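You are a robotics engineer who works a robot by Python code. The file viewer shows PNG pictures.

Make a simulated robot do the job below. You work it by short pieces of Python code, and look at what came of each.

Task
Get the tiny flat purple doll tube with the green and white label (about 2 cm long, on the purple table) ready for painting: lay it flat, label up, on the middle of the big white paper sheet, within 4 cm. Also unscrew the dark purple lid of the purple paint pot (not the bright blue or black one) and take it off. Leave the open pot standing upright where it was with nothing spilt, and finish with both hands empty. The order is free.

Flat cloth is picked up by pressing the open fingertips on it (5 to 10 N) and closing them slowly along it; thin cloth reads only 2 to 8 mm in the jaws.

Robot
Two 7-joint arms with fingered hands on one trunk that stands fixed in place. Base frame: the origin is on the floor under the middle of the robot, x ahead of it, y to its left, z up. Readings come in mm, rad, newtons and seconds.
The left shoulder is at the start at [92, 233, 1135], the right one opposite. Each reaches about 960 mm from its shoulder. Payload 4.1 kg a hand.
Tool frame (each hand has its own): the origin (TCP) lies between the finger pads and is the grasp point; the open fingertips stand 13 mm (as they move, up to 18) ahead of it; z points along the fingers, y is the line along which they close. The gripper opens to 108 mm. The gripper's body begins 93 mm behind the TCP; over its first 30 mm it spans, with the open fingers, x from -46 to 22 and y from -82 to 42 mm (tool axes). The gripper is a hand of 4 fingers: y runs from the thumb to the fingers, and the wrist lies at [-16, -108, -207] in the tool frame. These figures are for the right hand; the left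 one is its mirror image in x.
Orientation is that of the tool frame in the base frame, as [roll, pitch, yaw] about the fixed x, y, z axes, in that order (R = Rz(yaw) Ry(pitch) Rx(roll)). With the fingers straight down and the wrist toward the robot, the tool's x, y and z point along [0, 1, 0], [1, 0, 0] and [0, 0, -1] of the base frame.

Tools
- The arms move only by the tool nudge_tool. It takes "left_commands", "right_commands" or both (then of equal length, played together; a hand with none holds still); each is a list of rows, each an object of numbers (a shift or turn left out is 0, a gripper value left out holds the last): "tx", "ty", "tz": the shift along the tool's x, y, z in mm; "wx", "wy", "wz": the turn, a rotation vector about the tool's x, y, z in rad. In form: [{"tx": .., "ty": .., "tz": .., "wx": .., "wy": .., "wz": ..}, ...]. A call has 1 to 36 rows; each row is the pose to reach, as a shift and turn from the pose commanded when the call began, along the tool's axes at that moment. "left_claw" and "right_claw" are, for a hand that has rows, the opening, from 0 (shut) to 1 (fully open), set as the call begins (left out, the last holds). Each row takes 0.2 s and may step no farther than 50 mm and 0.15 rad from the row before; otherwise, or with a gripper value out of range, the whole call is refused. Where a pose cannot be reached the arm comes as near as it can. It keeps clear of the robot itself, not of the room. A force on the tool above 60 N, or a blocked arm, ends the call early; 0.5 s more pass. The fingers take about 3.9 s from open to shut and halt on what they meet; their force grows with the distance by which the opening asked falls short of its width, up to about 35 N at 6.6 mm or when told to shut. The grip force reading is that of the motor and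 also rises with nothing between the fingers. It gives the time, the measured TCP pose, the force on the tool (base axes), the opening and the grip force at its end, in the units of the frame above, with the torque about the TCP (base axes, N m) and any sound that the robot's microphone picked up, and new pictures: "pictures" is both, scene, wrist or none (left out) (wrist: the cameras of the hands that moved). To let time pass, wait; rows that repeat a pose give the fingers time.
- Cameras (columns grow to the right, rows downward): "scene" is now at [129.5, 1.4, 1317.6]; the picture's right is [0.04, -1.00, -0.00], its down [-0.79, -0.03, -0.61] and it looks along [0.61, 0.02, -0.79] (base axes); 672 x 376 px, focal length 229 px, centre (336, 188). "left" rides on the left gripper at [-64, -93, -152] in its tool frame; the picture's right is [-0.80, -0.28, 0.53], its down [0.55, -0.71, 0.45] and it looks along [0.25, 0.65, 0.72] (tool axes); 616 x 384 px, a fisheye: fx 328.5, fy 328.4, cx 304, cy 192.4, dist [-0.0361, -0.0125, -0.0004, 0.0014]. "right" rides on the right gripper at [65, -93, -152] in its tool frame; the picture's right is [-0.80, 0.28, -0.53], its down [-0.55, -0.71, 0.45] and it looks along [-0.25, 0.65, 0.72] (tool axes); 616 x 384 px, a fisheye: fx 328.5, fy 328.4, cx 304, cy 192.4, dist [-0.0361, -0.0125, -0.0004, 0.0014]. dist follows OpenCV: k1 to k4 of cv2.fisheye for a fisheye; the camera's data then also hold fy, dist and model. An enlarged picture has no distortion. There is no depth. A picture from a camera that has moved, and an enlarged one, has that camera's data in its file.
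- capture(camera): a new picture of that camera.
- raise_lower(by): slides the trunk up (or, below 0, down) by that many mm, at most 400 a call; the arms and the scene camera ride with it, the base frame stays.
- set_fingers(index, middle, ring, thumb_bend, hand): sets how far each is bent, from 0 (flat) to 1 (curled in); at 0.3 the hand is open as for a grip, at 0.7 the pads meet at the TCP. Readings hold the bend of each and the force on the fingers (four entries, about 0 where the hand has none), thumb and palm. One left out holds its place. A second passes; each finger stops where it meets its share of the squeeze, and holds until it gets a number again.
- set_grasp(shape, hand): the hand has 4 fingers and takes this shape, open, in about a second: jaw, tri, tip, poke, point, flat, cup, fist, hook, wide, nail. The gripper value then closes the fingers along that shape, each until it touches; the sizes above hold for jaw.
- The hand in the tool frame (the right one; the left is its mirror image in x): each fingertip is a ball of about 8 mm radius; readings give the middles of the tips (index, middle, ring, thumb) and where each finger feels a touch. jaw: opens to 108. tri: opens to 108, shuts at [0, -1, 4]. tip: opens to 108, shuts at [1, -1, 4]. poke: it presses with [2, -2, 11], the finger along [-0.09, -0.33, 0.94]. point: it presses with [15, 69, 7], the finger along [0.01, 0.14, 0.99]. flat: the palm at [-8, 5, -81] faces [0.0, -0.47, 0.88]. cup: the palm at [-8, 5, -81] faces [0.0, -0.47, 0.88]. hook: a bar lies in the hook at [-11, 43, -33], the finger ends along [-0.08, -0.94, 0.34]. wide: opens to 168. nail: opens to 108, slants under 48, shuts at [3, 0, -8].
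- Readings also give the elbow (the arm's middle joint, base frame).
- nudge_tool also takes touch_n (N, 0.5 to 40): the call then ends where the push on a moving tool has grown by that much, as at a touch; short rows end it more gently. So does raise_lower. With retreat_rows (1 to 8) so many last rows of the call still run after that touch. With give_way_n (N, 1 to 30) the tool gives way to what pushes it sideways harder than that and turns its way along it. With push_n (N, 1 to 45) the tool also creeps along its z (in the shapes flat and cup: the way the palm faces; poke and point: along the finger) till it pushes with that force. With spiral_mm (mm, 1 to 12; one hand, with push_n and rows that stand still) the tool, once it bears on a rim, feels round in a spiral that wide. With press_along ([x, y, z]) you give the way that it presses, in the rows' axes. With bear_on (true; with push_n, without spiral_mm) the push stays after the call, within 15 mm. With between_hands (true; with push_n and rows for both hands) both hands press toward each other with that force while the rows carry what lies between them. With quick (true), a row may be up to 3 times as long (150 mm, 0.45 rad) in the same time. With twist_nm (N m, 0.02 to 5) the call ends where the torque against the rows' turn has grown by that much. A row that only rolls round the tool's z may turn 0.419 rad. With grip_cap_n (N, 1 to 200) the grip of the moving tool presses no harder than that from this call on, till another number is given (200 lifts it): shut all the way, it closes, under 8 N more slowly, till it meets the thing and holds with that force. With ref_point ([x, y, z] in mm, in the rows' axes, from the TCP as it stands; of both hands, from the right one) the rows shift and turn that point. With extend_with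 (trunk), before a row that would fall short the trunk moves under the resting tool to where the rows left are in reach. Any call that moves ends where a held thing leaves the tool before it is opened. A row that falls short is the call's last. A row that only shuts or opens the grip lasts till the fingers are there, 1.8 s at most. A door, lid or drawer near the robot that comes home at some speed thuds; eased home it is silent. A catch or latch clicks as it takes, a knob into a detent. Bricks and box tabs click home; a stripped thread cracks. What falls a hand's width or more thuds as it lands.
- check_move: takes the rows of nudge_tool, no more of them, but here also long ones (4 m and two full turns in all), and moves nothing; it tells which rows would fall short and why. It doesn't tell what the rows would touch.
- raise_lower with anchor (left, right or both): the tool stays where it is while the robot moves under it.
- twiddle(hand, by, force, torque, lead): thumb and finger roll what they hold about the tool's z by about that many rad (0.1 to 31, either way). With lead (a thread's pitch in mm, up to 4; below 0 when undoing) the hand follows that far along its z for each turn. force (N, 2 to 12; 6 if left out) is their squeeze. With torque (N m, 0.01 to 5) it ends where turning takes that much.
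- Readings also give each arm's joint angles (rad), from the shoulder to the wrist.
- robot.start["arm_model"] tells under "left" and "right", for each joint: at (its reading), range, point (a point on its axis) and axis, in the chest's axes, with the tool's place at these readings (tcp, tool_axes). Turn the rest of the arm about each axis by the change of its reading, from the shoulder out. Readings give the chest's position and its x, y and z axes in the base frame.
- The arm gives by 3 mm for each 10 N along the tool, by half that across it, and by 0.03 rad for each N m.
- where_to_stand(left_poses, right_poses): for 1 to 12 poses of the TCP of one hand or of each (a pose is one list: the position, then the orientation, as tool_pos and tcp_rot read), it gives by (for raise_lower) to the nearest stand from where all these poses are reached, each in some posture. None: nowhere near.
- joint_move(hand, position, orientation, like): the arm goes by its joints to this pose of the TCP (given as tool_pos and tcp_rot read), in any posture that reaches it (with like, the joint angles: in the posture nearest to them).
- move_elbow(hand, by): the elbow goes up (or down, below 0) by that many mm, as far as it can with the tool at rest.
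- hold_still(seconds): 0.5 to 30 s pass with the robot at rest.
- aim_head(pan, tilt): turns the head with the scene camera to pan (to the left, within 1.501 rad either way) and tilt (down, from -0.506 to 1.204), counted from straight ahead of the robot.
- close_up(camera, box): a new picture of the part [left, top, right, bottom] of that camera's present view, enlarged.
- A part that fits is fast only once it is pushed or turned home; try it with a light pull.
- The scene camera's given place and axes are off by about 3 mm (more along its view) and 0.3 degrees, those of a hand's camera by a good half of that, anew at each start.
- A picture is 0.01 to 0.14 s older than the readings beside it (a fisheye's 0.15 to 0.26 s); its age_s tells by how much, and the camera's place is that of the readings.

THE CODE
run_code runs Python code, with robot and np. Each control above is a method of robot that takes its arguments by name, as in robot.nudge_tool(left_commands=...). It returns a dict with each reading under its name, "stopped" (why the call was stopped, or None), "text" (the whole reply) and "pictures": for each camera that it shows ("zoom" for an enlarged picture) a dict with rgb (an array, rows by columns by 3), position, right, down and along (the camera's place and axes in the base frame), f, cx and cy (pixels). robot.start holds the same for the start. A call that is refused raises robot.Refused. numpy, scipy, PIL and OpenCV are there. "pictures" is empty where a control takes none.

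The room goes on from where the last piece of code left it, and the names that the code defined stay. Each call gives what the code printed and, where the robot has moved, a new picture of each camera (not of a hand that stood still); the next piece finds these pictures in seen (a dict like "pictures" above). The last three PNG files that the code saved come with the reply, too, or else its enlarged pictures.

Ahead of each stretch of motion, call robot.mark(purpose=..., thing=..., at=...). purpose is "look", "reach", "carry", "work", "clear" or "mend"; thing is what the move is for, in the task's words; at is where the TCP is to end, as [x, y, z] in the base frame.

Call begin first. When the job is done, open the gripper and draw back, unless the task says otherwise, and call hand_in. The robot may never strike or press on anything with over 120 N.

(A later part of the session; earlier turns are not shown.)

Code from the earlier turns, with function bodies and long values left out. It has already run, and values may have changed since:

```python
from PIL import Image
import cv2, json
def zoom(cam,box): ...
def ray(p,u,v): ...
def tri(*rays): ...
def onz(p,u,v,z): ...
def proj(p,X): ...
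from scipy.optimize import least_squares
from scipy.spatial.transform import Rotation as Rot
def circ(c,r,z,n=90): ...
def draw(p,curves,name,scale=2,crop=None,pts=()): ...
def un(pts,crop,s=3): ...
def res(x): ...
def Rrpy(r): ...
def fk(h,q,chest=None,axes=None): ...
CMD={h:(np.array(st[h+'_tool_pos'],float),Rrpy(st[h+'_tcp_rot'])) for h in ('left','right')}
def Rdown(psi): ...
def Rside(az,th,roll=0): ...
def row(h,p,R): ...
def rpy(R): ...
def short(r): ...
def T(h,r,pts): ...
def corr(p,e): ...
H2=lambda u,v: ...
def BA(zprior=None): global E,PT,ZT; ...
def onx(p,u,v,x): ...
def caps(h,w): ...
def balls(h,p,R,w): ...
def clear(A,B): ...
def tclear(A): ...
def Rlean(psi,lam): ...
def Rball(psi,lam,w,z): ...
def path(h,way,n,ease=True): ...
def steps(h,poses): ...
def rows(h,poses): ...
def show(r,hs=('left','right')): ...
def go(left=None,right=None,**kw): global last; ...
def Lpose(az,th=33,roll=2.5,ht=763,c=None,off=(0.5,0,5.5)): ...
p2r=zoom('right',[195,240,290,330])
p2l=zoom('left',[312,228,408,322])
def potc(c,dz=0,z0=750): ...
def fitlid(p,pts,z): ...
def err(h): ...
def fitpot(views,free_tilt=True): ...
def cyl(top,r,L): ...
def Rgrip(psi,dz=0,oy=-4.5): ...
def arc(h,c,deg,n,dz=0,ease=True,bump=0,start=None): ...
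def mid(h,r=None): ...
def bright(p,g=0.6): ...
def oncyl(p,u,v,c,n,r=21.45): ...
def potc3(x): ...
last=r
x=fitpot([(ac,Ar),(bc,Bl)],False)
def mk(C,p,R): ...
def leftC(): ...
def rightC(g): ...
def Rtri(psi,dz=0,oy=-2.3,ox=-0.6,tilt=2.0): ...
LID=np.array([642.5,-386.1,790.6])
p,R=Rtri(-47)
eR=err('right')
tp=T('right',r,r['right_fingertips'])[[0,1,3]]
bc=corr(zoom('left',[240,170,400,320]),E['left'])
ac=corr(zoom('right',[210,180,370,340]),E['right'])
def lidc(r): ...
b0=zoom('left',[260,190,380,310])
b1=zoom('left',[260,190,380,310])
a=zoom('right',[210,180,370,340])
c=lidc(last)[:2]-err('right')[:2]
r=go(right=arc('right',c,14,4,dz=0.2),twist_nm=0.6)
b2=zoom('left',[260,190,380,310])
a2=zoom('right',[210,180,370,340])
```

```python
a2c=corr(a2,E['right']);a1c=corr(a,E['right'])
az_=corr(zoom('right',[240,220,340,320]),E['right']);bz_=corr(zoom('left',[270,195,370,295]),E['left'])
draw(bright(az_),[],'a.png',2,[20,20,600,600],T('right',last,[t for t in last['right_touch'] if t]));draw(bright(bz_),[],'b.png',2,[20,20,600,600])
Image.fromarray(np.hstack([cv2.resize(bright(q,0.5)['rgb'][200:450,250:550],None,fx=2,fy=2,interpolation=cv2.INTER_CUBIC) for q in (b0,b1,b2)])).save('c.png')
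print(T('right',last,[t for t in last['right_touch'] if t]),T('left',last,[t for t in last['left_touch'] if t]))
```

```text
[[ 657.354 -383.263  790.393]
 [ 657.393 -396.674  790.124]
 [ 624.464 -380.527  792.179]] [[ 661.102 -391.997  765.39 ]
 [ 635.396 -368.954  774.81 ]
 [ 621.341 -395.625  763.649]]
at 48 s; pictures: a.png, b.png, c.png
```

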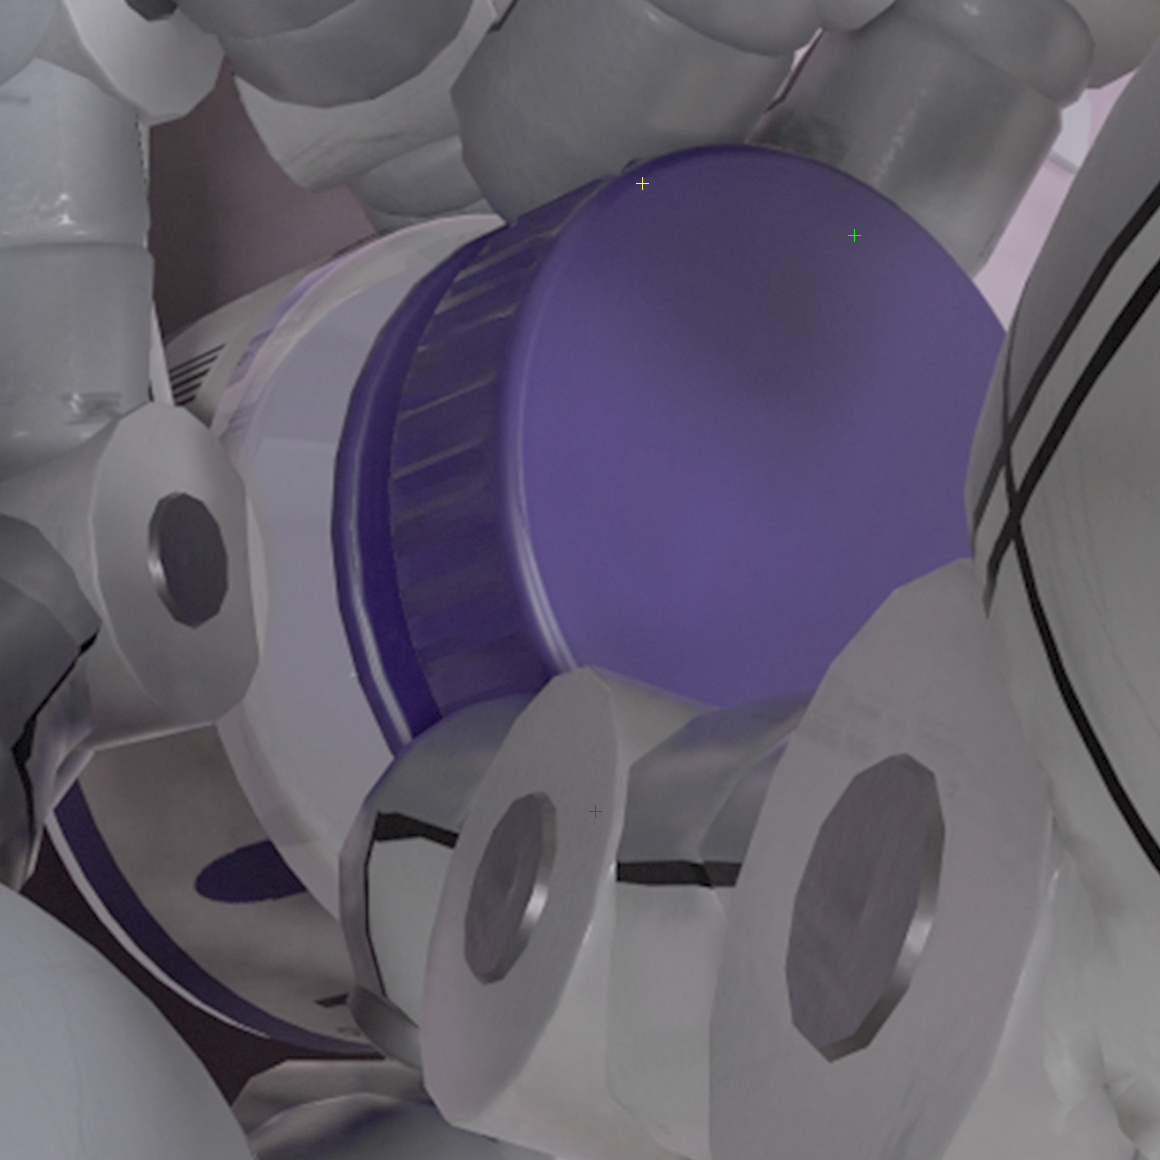

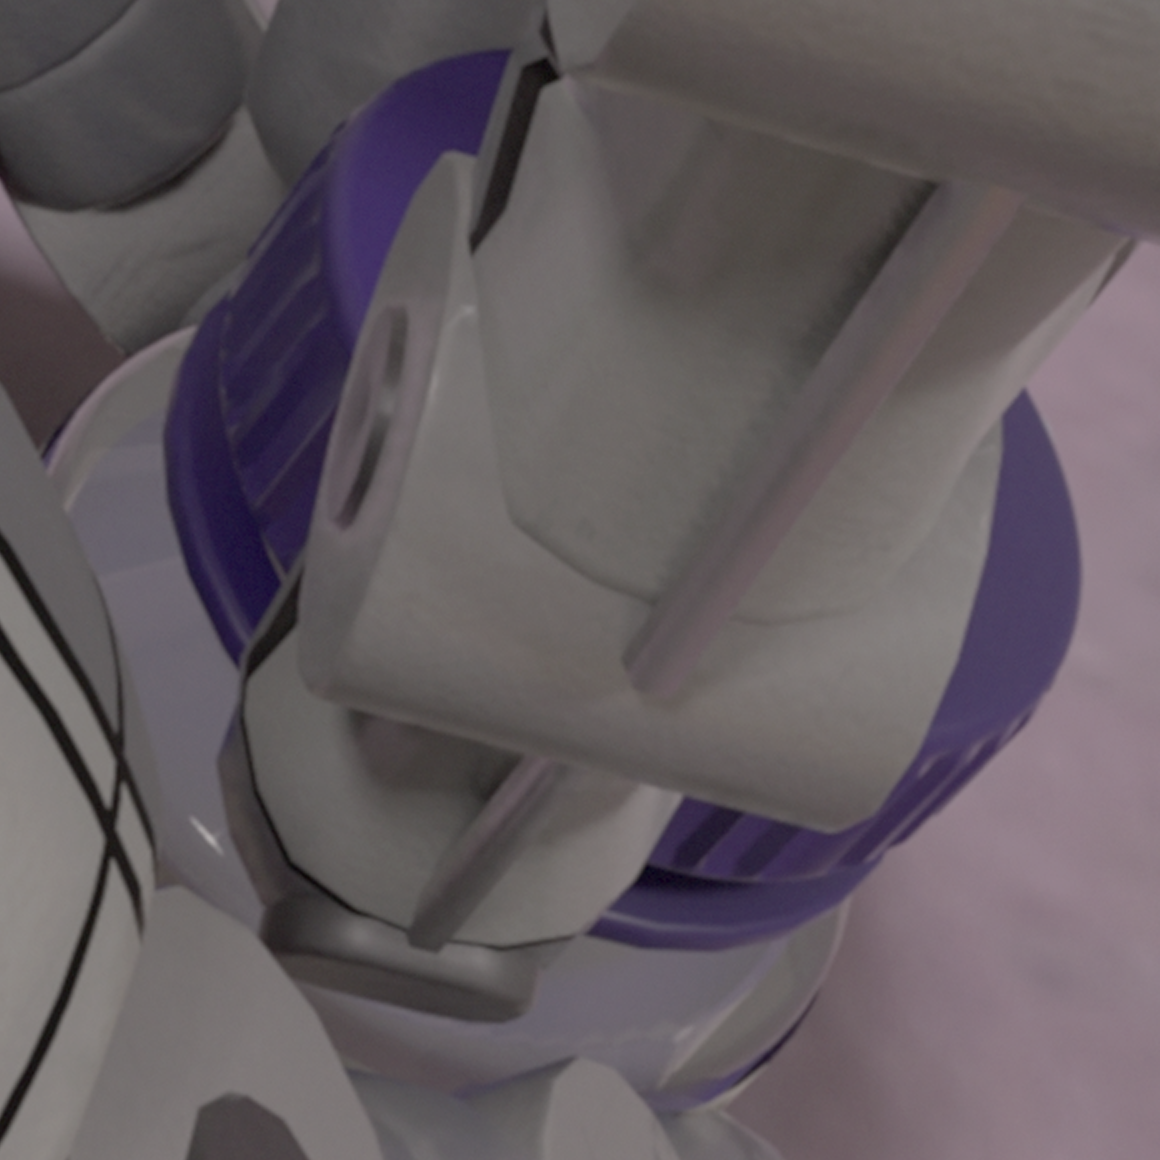

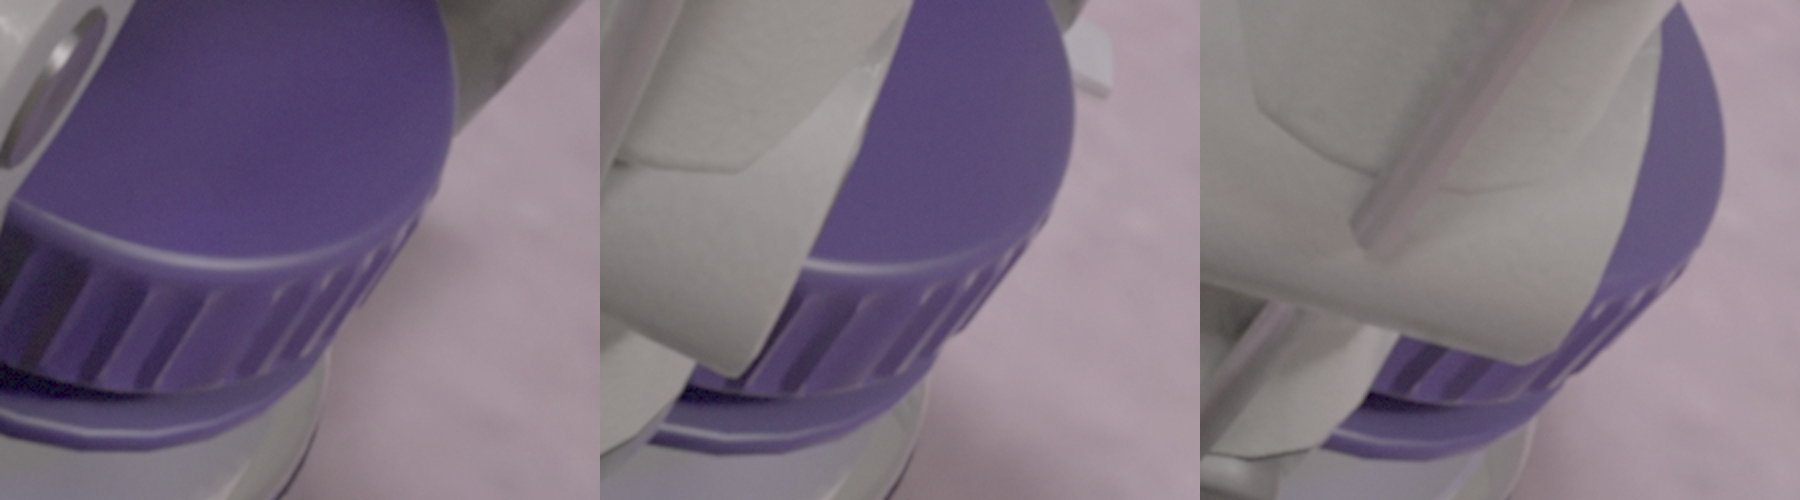

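```python
Ar={'top':un([(740,145),(650,165),(570,225),(515,330),(503,460),(525,590),(565,670),(840,170),(930,228),(1000,325)],(20,20),2),
    'lb':un([(445,290),(403,380),(390,500),(405,620),(438,712)],(20,20),2),
    'lt':un([(470,214),(380,232),(280,300),(220,410),(222,740),(272,840),(335,915)],(20,20),2)}
Bl={'top':un([(500,51),(410,76),(345,135),(322,230),(345,330),(1030,400),(1072,500),(1078,610),(1035,705),(940,752)],(20,20),2),
    'lb':un([(225,320),(228,440),(275,570),(660,868),(770,882),(860,865)],(20,20),2),
    'lt':un([(180,329),(90,385),(50,450),(720,1102),(800,1020),(845,915)],(20,20),2)}
x2=fitpot([(az_,Ar),(bz_,Bl)]);fitpot([(bz_,Bl)])
print('drip',oncyl(az_,*un([(197,886)],(20,20),2)[0],x2[:3],[x2[3],x2[4],1]))
print('ribs right cam',[round(oncyl(az_,*un([q],(20,20),2)[0],x2[:3],[x2[3],x2[4],1],18.7)[0],1) for q in [(480,288),(463,330),(445,397),(436,458),(437,518),(442,582)]])
```

```text
[ 639.188 -390.186  797.589   -0.011   -0.107   18.547] 0.8159735084802255
[ 640.288 -391.831  796.862   -0.023   -0.124   18.608] 0.21256060105700847
drip (np.float64(134.69927536596535), np.float64(-32.53478652206093))
ribs right cam [np.float64(57.2), np.float64(66.8), np.float64(79.1), np.float64(88.7), np.float64(97.7), np.float64(106.9)]
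at 48 s; pictures: none, as the robot has not moved
```

```python
def enh(im):
    g=im.astype(float).mean(2);g=cv2.GaussianBlur(g,(0,0),0.8);lo,hi=np.percentile(g,[1,85]);return np.clip((g-lo)/(hi-lo)*255,0,255).astype(np.uint8)
Image.fromarray(np.vstack([cv2.resize(enh(q['rgb'][325:450,200:500]),None,fx=4,fy=4,interpolation=cv2.INTER_CUBIC) for q in (b0,b1,b2)])).save('c.png')
```

```text
at 48 s; pictures: c.png
```

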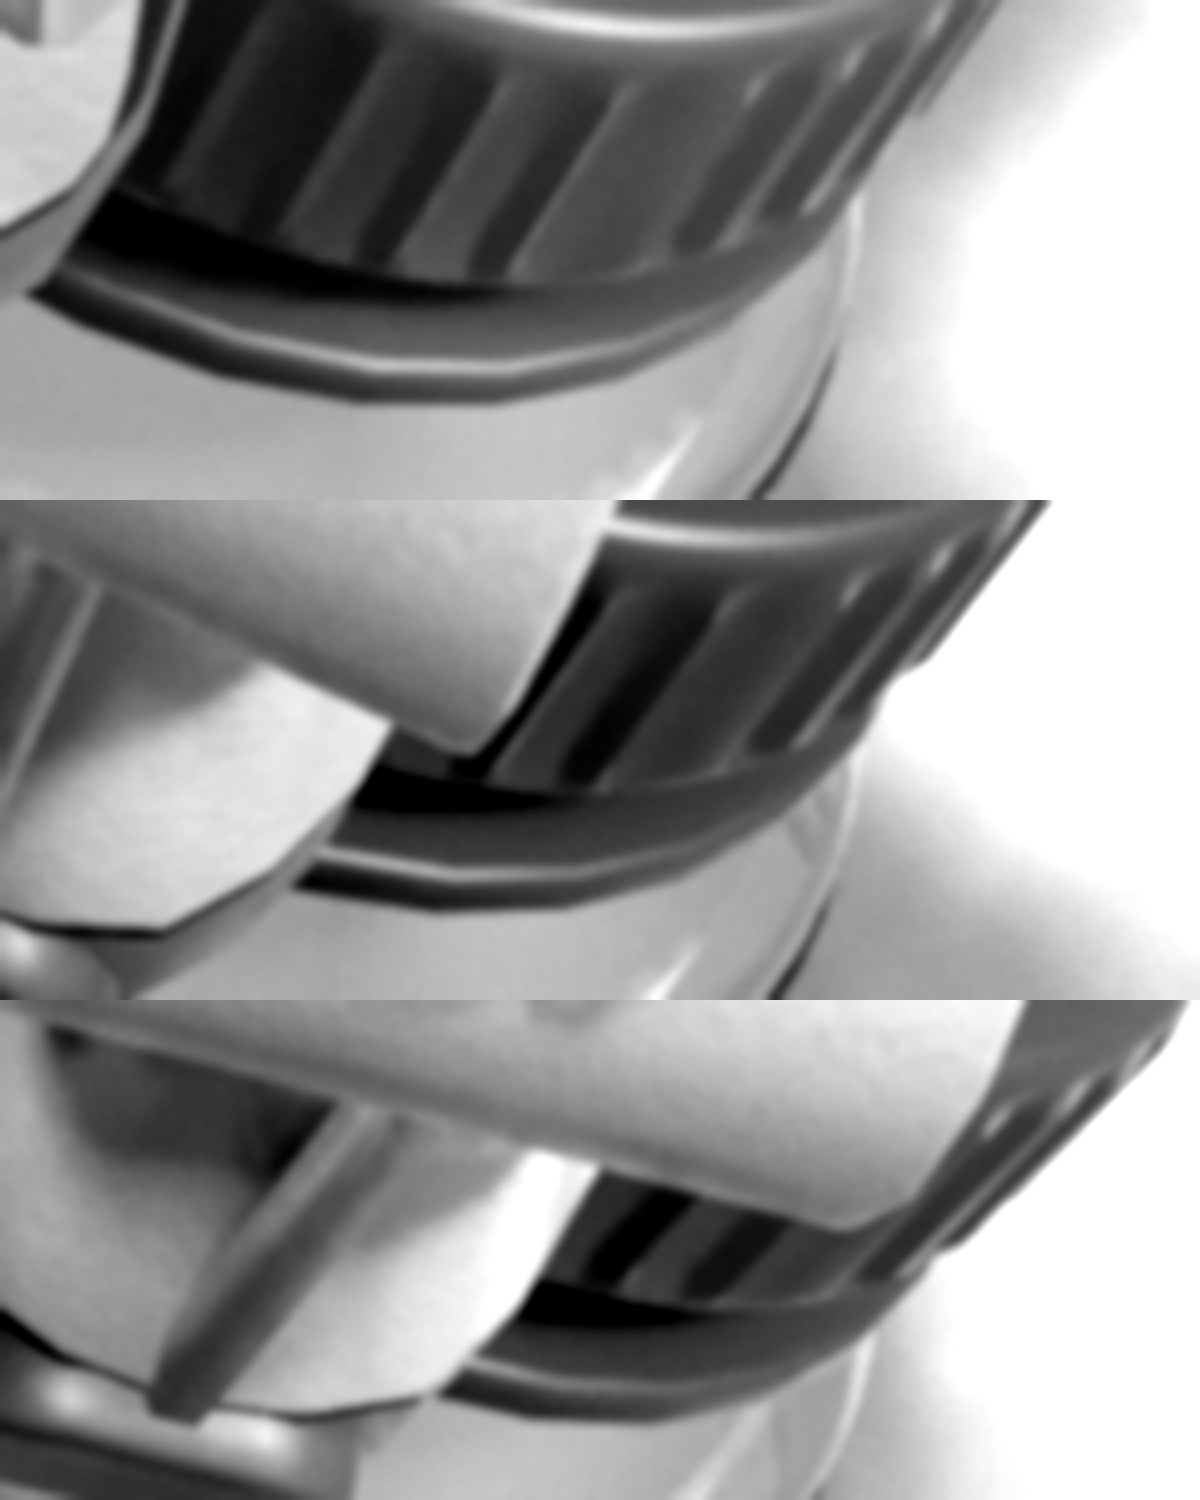

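```python
def unwrap(p,x,r=18.7,z0=-14,z1=0.5,a0=20,a1=230,k=8):
    n=np.array([x[3],x[4],1.]);n/=np.linalg.norm(n);Q=Rot.align_vectors([n],[[0,0,1]])[0].as_matrix()
    A_,Z_=np.meshgrid(np.radians(np.arange(a0,a1,1/k)),np.arange(z1,z0,-0.08))
    X=np.stack([r*np.cos(A_),r*np.sin(A_),Z_],-1).reshape(-1,3)@Q.T+x[:3]
    uv=proj(p,X).reshape(*A_.shape,2).astype(np.float32)
    im=cv2.remap(p['rgb'],uv[...,0],uv[...,1],cv2.INTER_CUBIC).astype(float)
    g=im.mean(2);m=im[...,2]>1.35*im[...,1];lo,hi=np.percentile(g[m],[1,98])
    return np.clip((g-lo)/(hi-lo)*255,0,255).astype(np.uint8)
x0=np.array([639.65,-380.05,794.35,0,0])
xb=fitpot([(bz_,Bl)])
B0={'top':[(362,92),(420,135),(460,195),(477,250),(465,300),(400,333),(340,332),(290,317)],'lb':[(232,373),(270,388),(330,396),(380,388)],'lt':[(390,450),(408,420),(416,385)]}
b0c=corr(b0,E['left']);xb0=fitpot([(b0c,B0)])
U=[unwrap(corr(p2r,E['right']),x0),unwrap(corr(p2l,E['left']),x0),unwrap(b0c,xb0),unwrap(bz_,xb),unwrap(az_,x2)]
Image.fromarray(np.vstack(U)).save('c.png')
```

```text
[ 640.288 -391.831  796.862   -0.023   -0.124   18.608] 0.21256060105700847
[ 642.864 -388.106  793.445   -0.031    0.027   17.976] 0.2105146360371343
at 48 s; pictures: c.png
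```

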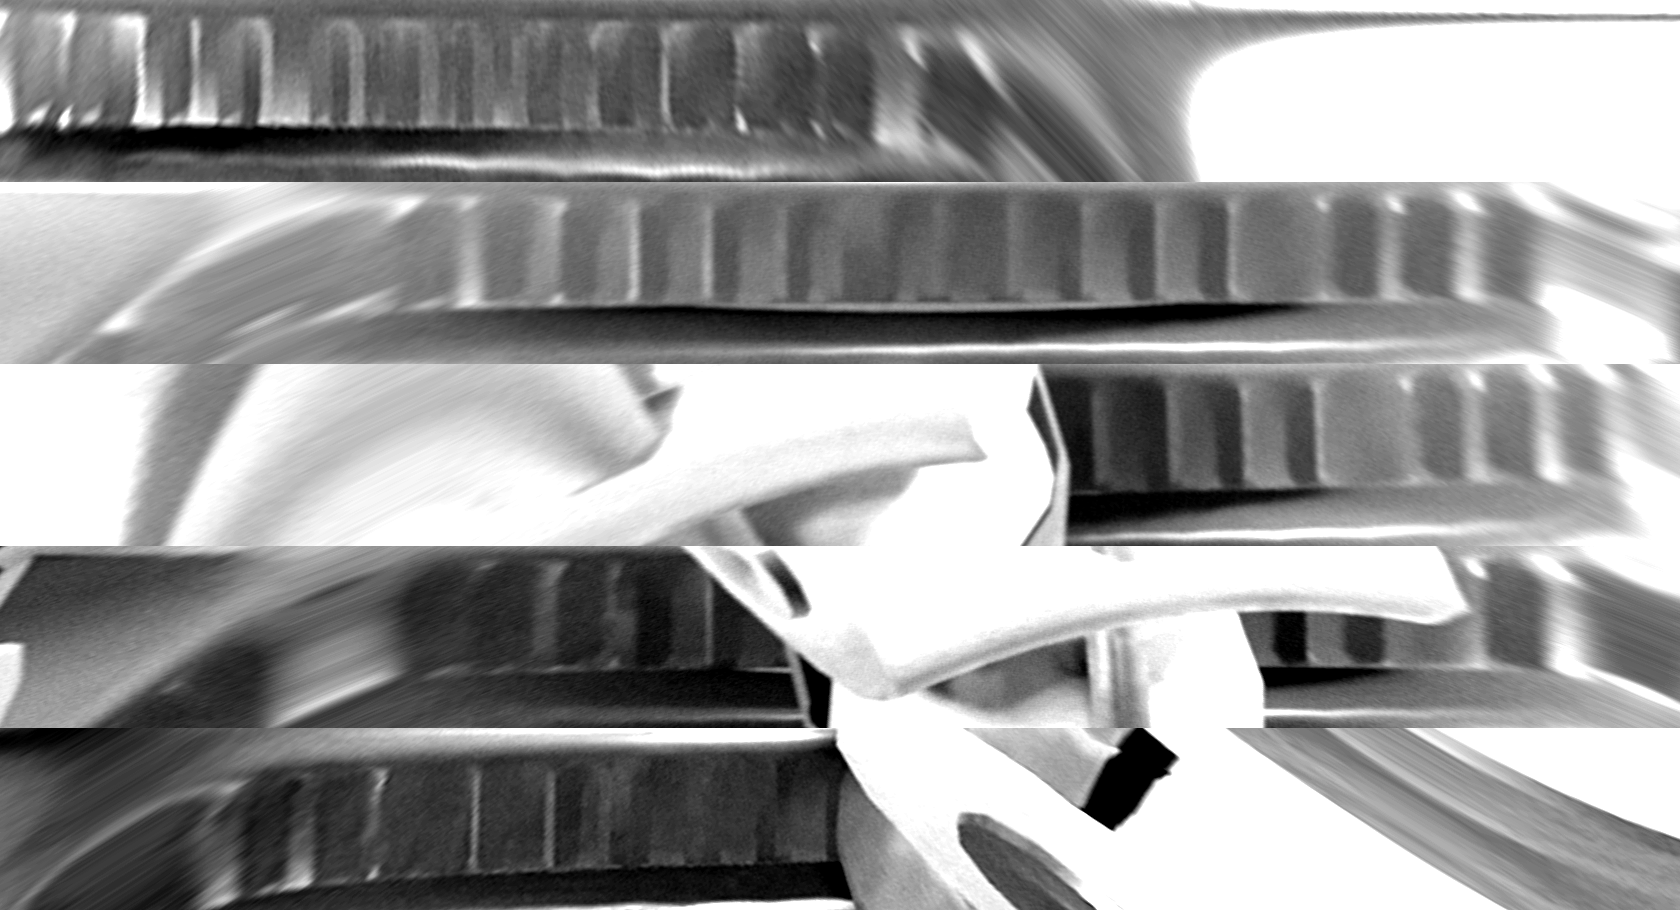

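```python
c=np.array([639.5,-388.0])-err('right')[:2];print(c,err('right'))
a_prev=az_;b_prev=bz_
r=go(right=arc('right',c,5,2,dz=0),twist_nm=0.6)
print(r['right_fingertips'],lidc(r))
az_=corr(zoom('right',[240,220,340,320]),E['right']);bz_=corr(zoom('left',[270,195,370,295]),E['left'])
Image.fromarray(np.hstack([bright(q)['rgb'] for q in (a_prev,az_)])).resize((1848,924),Image.BICUBIC).save('a.png')
Image.fromarray(np.hstack([bright(q)['rgb'] for q in (b_prev,bz_)])).resize((1848,924),Image.BICUBIC).save('b.png')
```

```text
[ 639.96  -388.709] [-0.46   0.709  0.932]
t 48.5 stopped None {'left_touch': [[0.5, 14.6, -0.7], [8.4, -3.2, -27.9], None, [3.1, -25.4, -3.0]], 'right_touch': [[5.9, 10.8, 4.5], [-6.9, 15.2, 3.6], None, [-2.7, -20.1, 2.0]], "right joints allow a turn about the tool's z of": [1.92, -0.698]}
  left [646.8, -392.4, 766.2] [3.07, 0.991, 1.737] F [-1.0, -2.2, 1.8] T [-0.03, -0.01, 0.33] w 30.3 g 36.4 ff [20.6, 18.9, 0.1, 0.0, 33.3, 0.1] tips [-0.1, 17.3, 4.3] [2.2, -28.2, 2.9]
  right [644.8, -383.7, 795.9] [-3.111, -0.001, 1.313] F [-1.2, 0.8, -0.5] T [0.0, -0.04, -0.34] w 22.0 g 35.3 ff [15.0, 20.6, 0.1, 0.1, 34.5, 0.0] tips [8.9, 13.6, 4.0] [-1.9, -25.7, 2.2]
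[[8.9, 13.6, 4.0], [-8.1, 19.8, 4.7], [-26.5, -4.6, -70.9], [-1.9, -25.7, 2.2]] [ 640.04  -389.428   22.828]
at 48 s; pictures: scene, right, a.png, b.png
```

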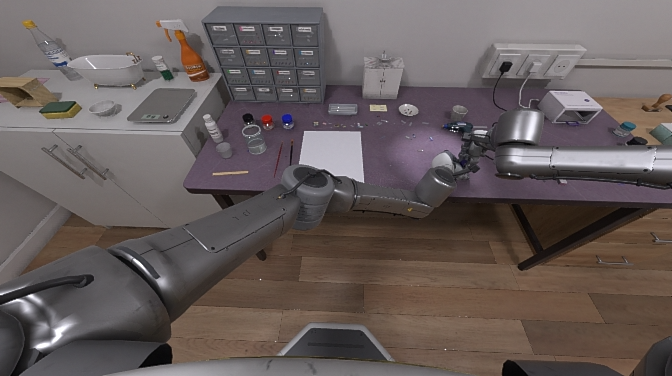

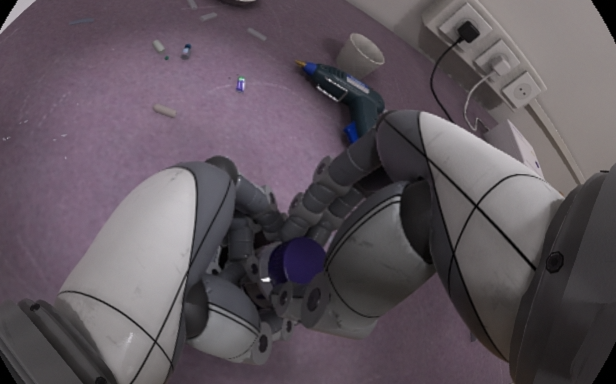

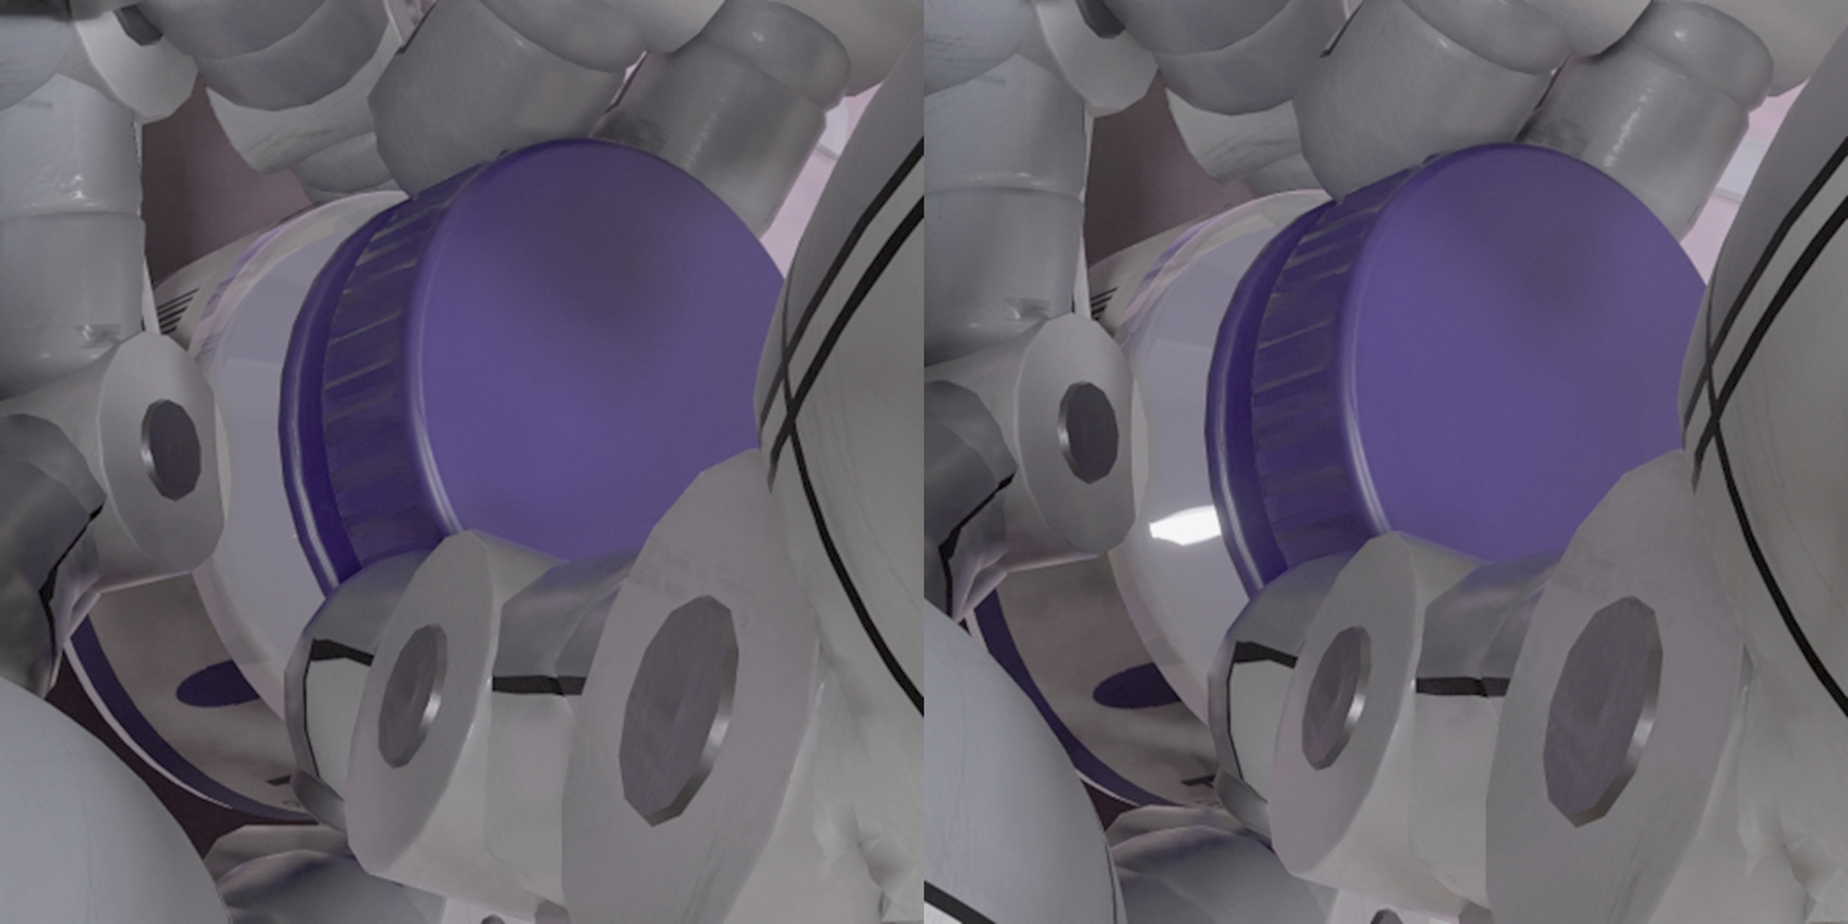

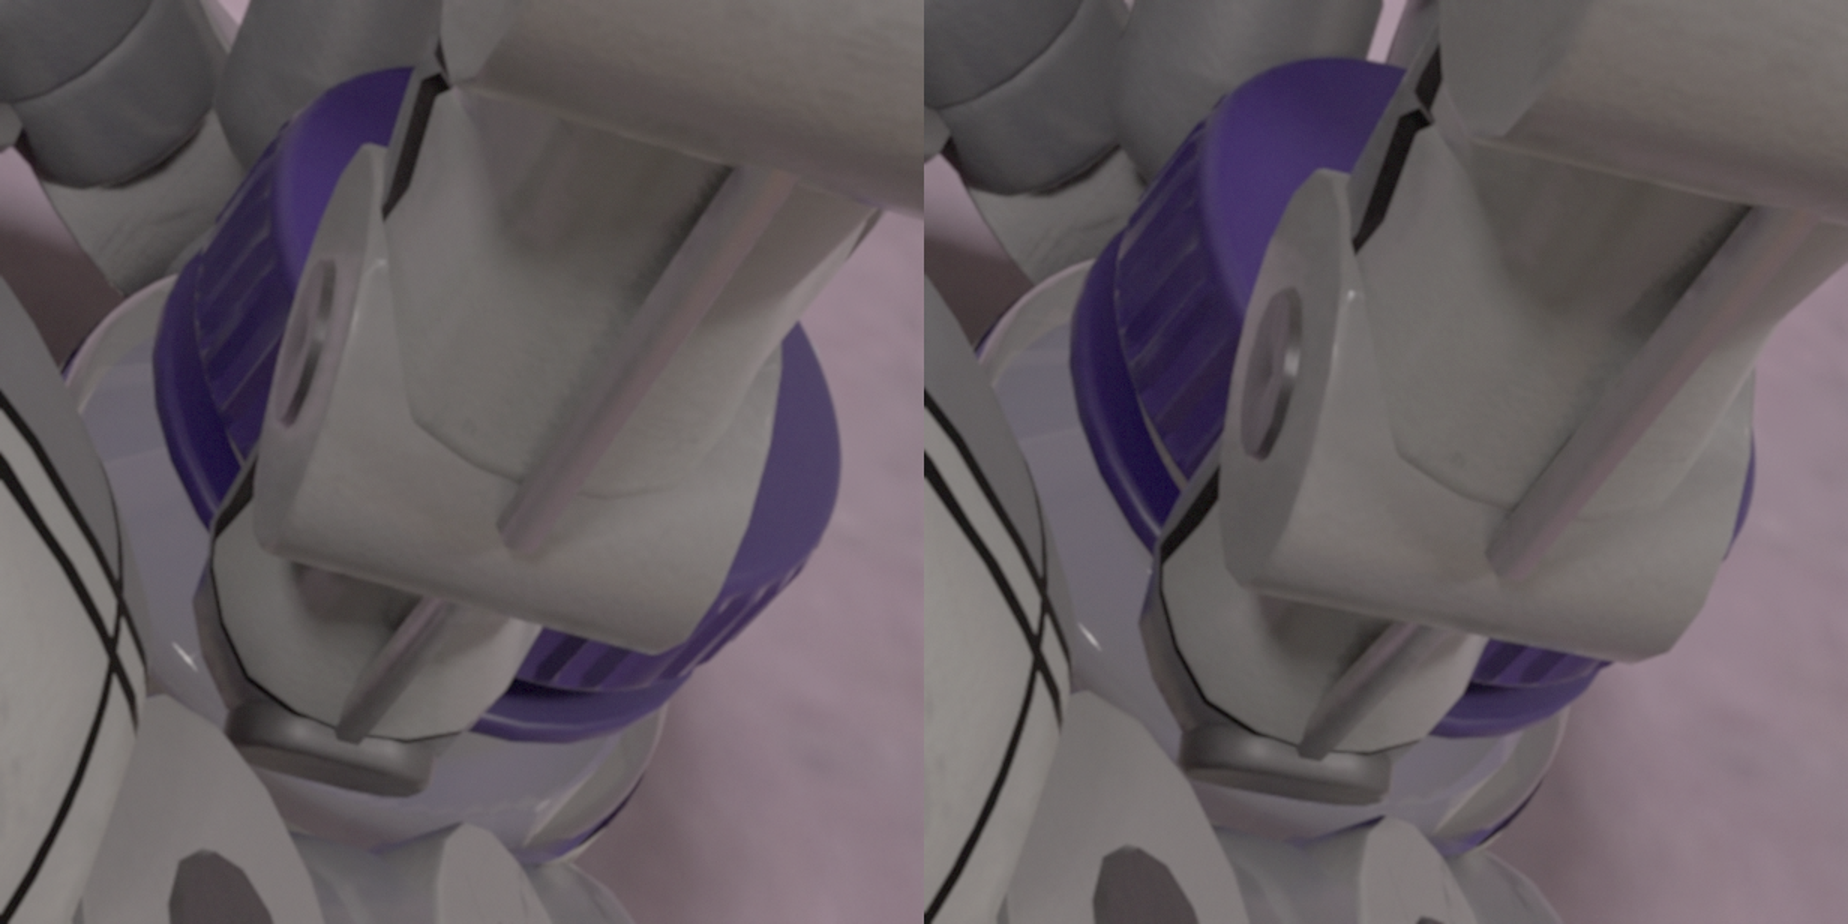

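```python
def onplane(p,u,v,x,dz):
    n=np.array([x[3],x[4],1.]);n/=np.linalg.norm(n);Q=Rot.align_vectors([n],[[0,0,1]])[0].as_matrix()
    c=x[:3]+n*dz;o,d=ray(p,u,v);q=(o+d*np.dot(c-o,n)/np.dot(d,n)-c)@Q
    return round(float(np.degrees(np.arctan2(q[1],q[0]))%360),1),round(float(np.hypot(*q[:2])),1)
def u4(q): return un(q,(200,325),4)
b2c=corr(b2,E['left'])
print('b0 v',[onplane(b0c,*q,xb0,-12.6) for q in u4([(237,335),(372,367),(503,367),(625,343)])],'r',[onplane(b0c,*q,xb0,-9.9) for q in u4([(283,240),(397,270),(510,280)])])
print('b2 v',[onplane(b2c,*q,xb,-12.6) for q in u4([(545,383),(668,390)])],'r',[onplane(b2c,*q,xb,-9.9) for q in u4([(615,290),(708,300)])])
zl=corr(zoom('left',[305,245,360,290]),E['left']);zl2=corr(zoom('left',[270,215,320,265]),E['left']);zr=corr(zoom('right',[250,235,305,290]),E['right'])
Image.fromarray(np.hstack([enh(q['rgb']) for q in (zl,zl2,zr)])).save('a.png')
Image.fromarray(cv2.resize(enh(p2l['rgb'][270:410,200:480]),None,fx=5,fy=5,interpolation=cv2.INTER_CUBIC)).save('b.png')
Image.fromarray(np.vstack([cv2.resize(enh(q['rgb'][400:520,280:500]),None,fx=5,fy=5,interpolation=cv2.INTER_CUBIC) for q in (b_prev,bz_)])).save('c.png')
```

```text
b0 v [(167.4, 19.2), (178.2, 19.2), (189.3, 18.9), (200.8, 18.7)] r [(167.7, 18.1), (177.3, 18.2), (187.1, 18.1)]
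b2 v [(184.2, 18.9), (195.7, 18.9)] r [(186.2, 17.9), (195.4, 18.0)]
at 48 s; pictures: a.png, b.png, c.png
```

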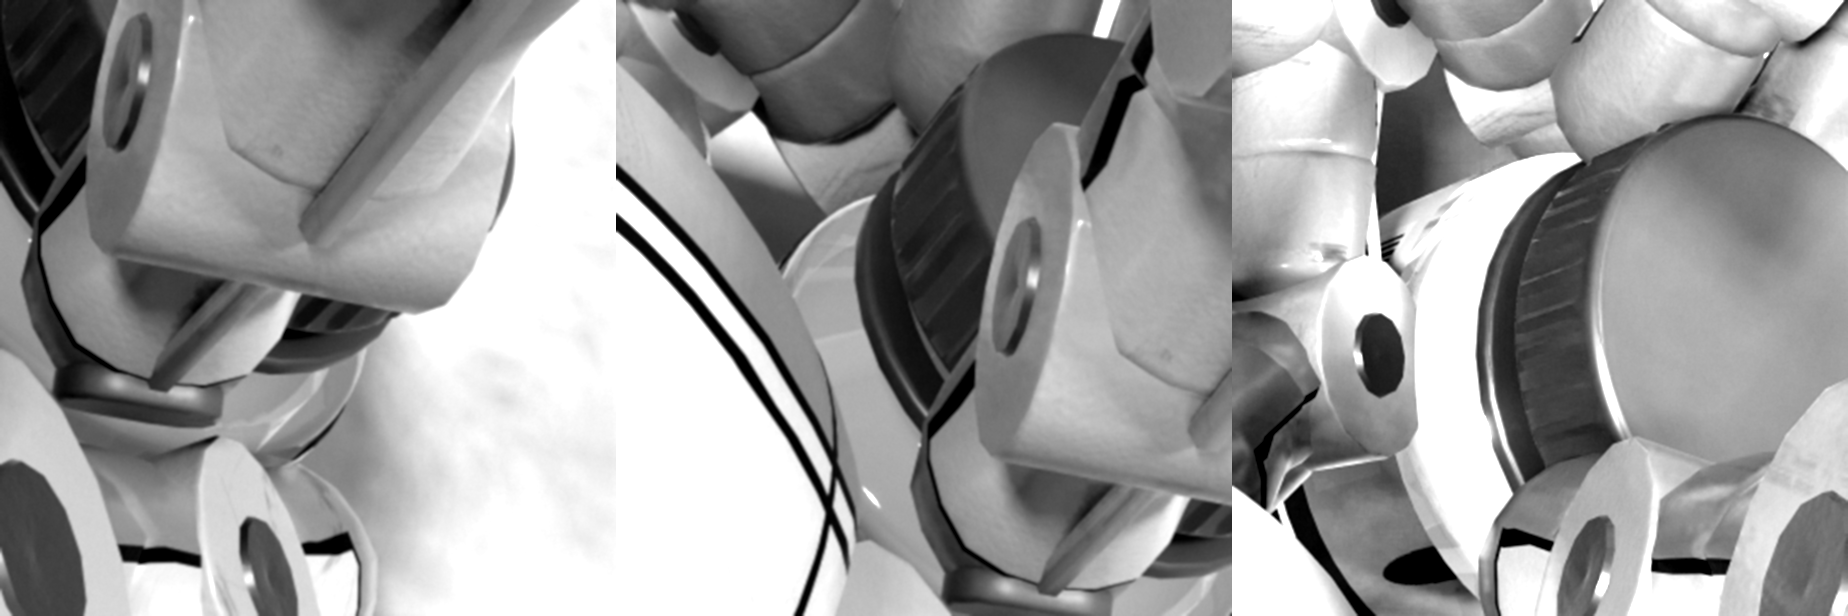

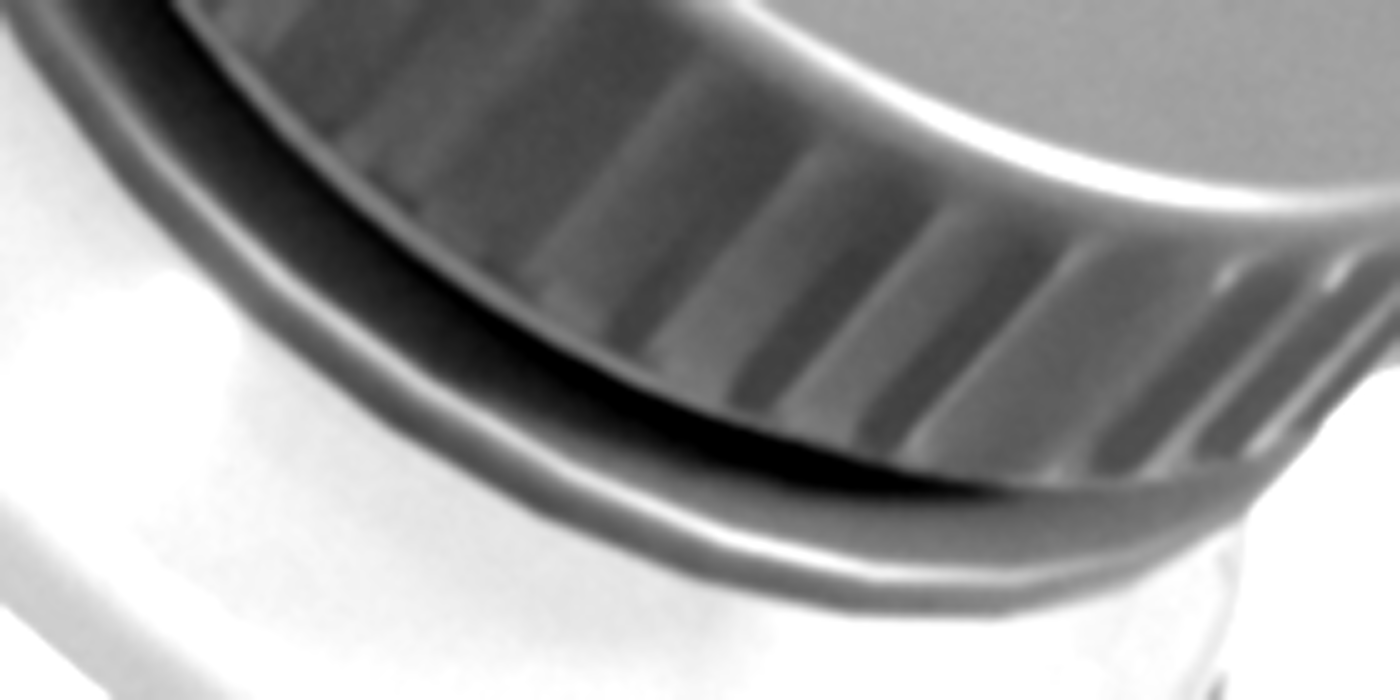

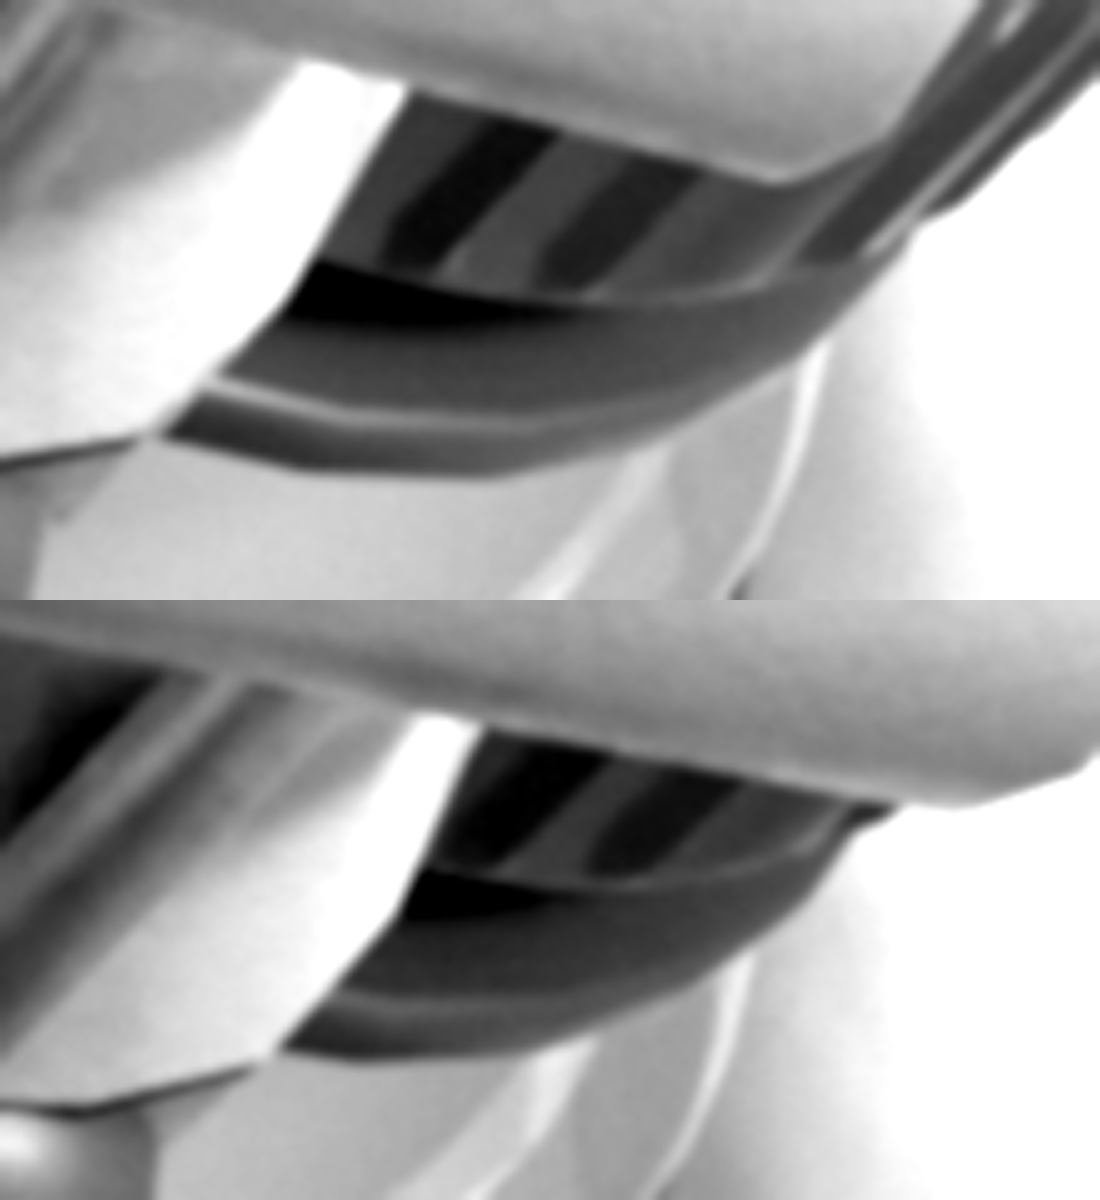

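```python
p0,R0=CMD['right']
robot.mark(purpose='work',thing='dark purple lid',at=[float(v) for v in p0+[0.5,4,-4]])
a_prev=az_;b_prev=bz_
r=go(right=[(p0+np.array([0.5,4,-1.5])*s,R0) for s in (0.25,0.5,0.75,1)],push_n=14)
print(r['right_fingertips'],lidc(r))
def pics():
    global az_,bz_
    az_=corr(zoom('right',[240,220,340,320]),E['right']);bz_=corr(zoom('left',[270,195,370,295]),E['left'])
    Image.fromarray(np.hstack([bright(q)['rgb'] for q in (a_prev,az_)])).resize((1848,924),Image.BICUBIC).save('a.png')
    Image.fromarray(np.hstack([bright(q)['rgb'] for q in (b_prev,bz_)])).resize((1848,924),Image.BICUBIC).save('b.png')
    s_=zoom('scene',[410,125,520,195]);Image.fromarray(bright(s_)['rgb']).save('c.png')
    for h in ('left','right'):
        if h+'_touch' in last: print(h,T(h,last,[t for t in last[h+'_touch'] if t]))
pics();print(r['text'])
```

```text
t 49.8 stopped None {'left_touch': [[-1.1, 14.9, -0.4], [7.6, -3.0, -27.0], None, [3.2, -25.0, -2.5]], 'right_touch': [[9.1, 9.9, 3.3], [-7.1, 14.9, 4.4], None, [-3.2, -21.0, 2.0]], "right joints allow a turn about the tool's z of": [1.92, -0.698]}
  left [646.6, -391.2, 765.0] [3.074, 0.998, 1.74] F [-0.8, 2.8, 0.6] T [-0.27, 0.06, 0.4] w 30.4 g 34.0 ff [20.9, 21.0, 0.0, 0.0, 27.5, 0.1] tips [-2.2, 17.6, 3.8] [2.2, -28.2, 2.9]
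  right [645.9, -382.2, 792.5] [-3.115, -0.002, 1.308] F [-0.2, -3.6, 14.9] T [-0.05, 0.07, -0.43] w 21.7 g 34.9 ff [14.2, 22.4, 0.1, 0.0, 35.3, 0.0] tips [9.7, 12.3, 3.1] [-1.9, -25.3, 1.8]
[[9.7, 12.3, 3.1], [-8.0, 20.5, 4.3], [-26.5, -4.6, -70.9], [-1.9, -25.3, 1.8]] [ 641.213 -389.138   23.102]
left [[ 661.129 -388.125  766.686]
 [ 637.375 -365.803  773.103]
 [ 621.441 -393.052  762.747]]
right [[ 657.738 -375.954  788.956]
 [ 658.328 -392.886  787.691]
 [ 624.746 -379.82   791.053]]
t: 49.8
left_tool_pos: [646.6, -391.2, 765.0]
left_tcp_rot: [3.074, 0.998, 1.74]
left_contact_force: [-0.8, 2.8, 0.6]
left_torque: [-0.27, 0.06, 0.4]
left_width: 30.4
left_gripper_force: 34.0
left_shape: fingers
left_bend: [0.63, 0.93, 1.0, 0.55]
left_finger forces: [20.9, 21.0, 0.0, 0.0, 27.5, 0.1]
left_fingertips: [[-2.2, 17.6, 3.8], [10.9, -13.1, -50.3], [27.7, -5.7, -67.4], [2.2, -28.2, 2.9]]
left_touch: [[-1.1, 14.9, -0.4], [7.6, -3.0, -27.0], -, [3.2, -25.0, -2.5]]
left_joint angles: [1.183, -0.192, -1.632, 0.855, -0.12, -0.691, 2.909]
left_elbow: [389.2, 73.2, 946.8]
right_tool_pos: [645.9, -382.2, 792.5]
right_tcp_rot: [-3.115, -0.002, 1.308]
right_contact_force: [-0.2, -3.6, 14.9]
right_torque: [-0.05, 0.07, -0.43]
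right_width: 21.7
right_gripper_force: 34.9
right_shape: tri
right_bend: [0.67, 0.62, 1.0, 0.55]
right_finger forces: [14.2, 22.4, 0.1, 0.0, 35.3, 0.0]
right_fingertips: [[9.7, 12.3, 3.1], [-8.0, 20.5, 4.3], [-26.5, -4.6, -70.9], [-1.9, -25.3, 1.8]]
right_touch: [[9.1, 9.9, 3.3], [-7.1, 14.9, 4.4], -, [-3.2, -21.0, 2.0]]
right_joint angles: [1.187, 1.351, -1.646, 1.984, 0.665, -0.92, 1.607]
right_elbow: [294.0, -560.7, 1140.8]
right joints allow a turn about the tool's z of: [1.92, -0.698]
trunk travel left (down, up): [-619.0, 321.0]
chest position: [2.7, -2.0, 1112.6]
chest axes: [[1.0, -0.0001, -0.0029], [0.0001, 1.0, 0.0022], [0.0029, -0.0022, 1.0]]
head pan, tilt: [0.038, 0.909]
at 50 s; pictures: scene, a.png, b.png, c.png
```

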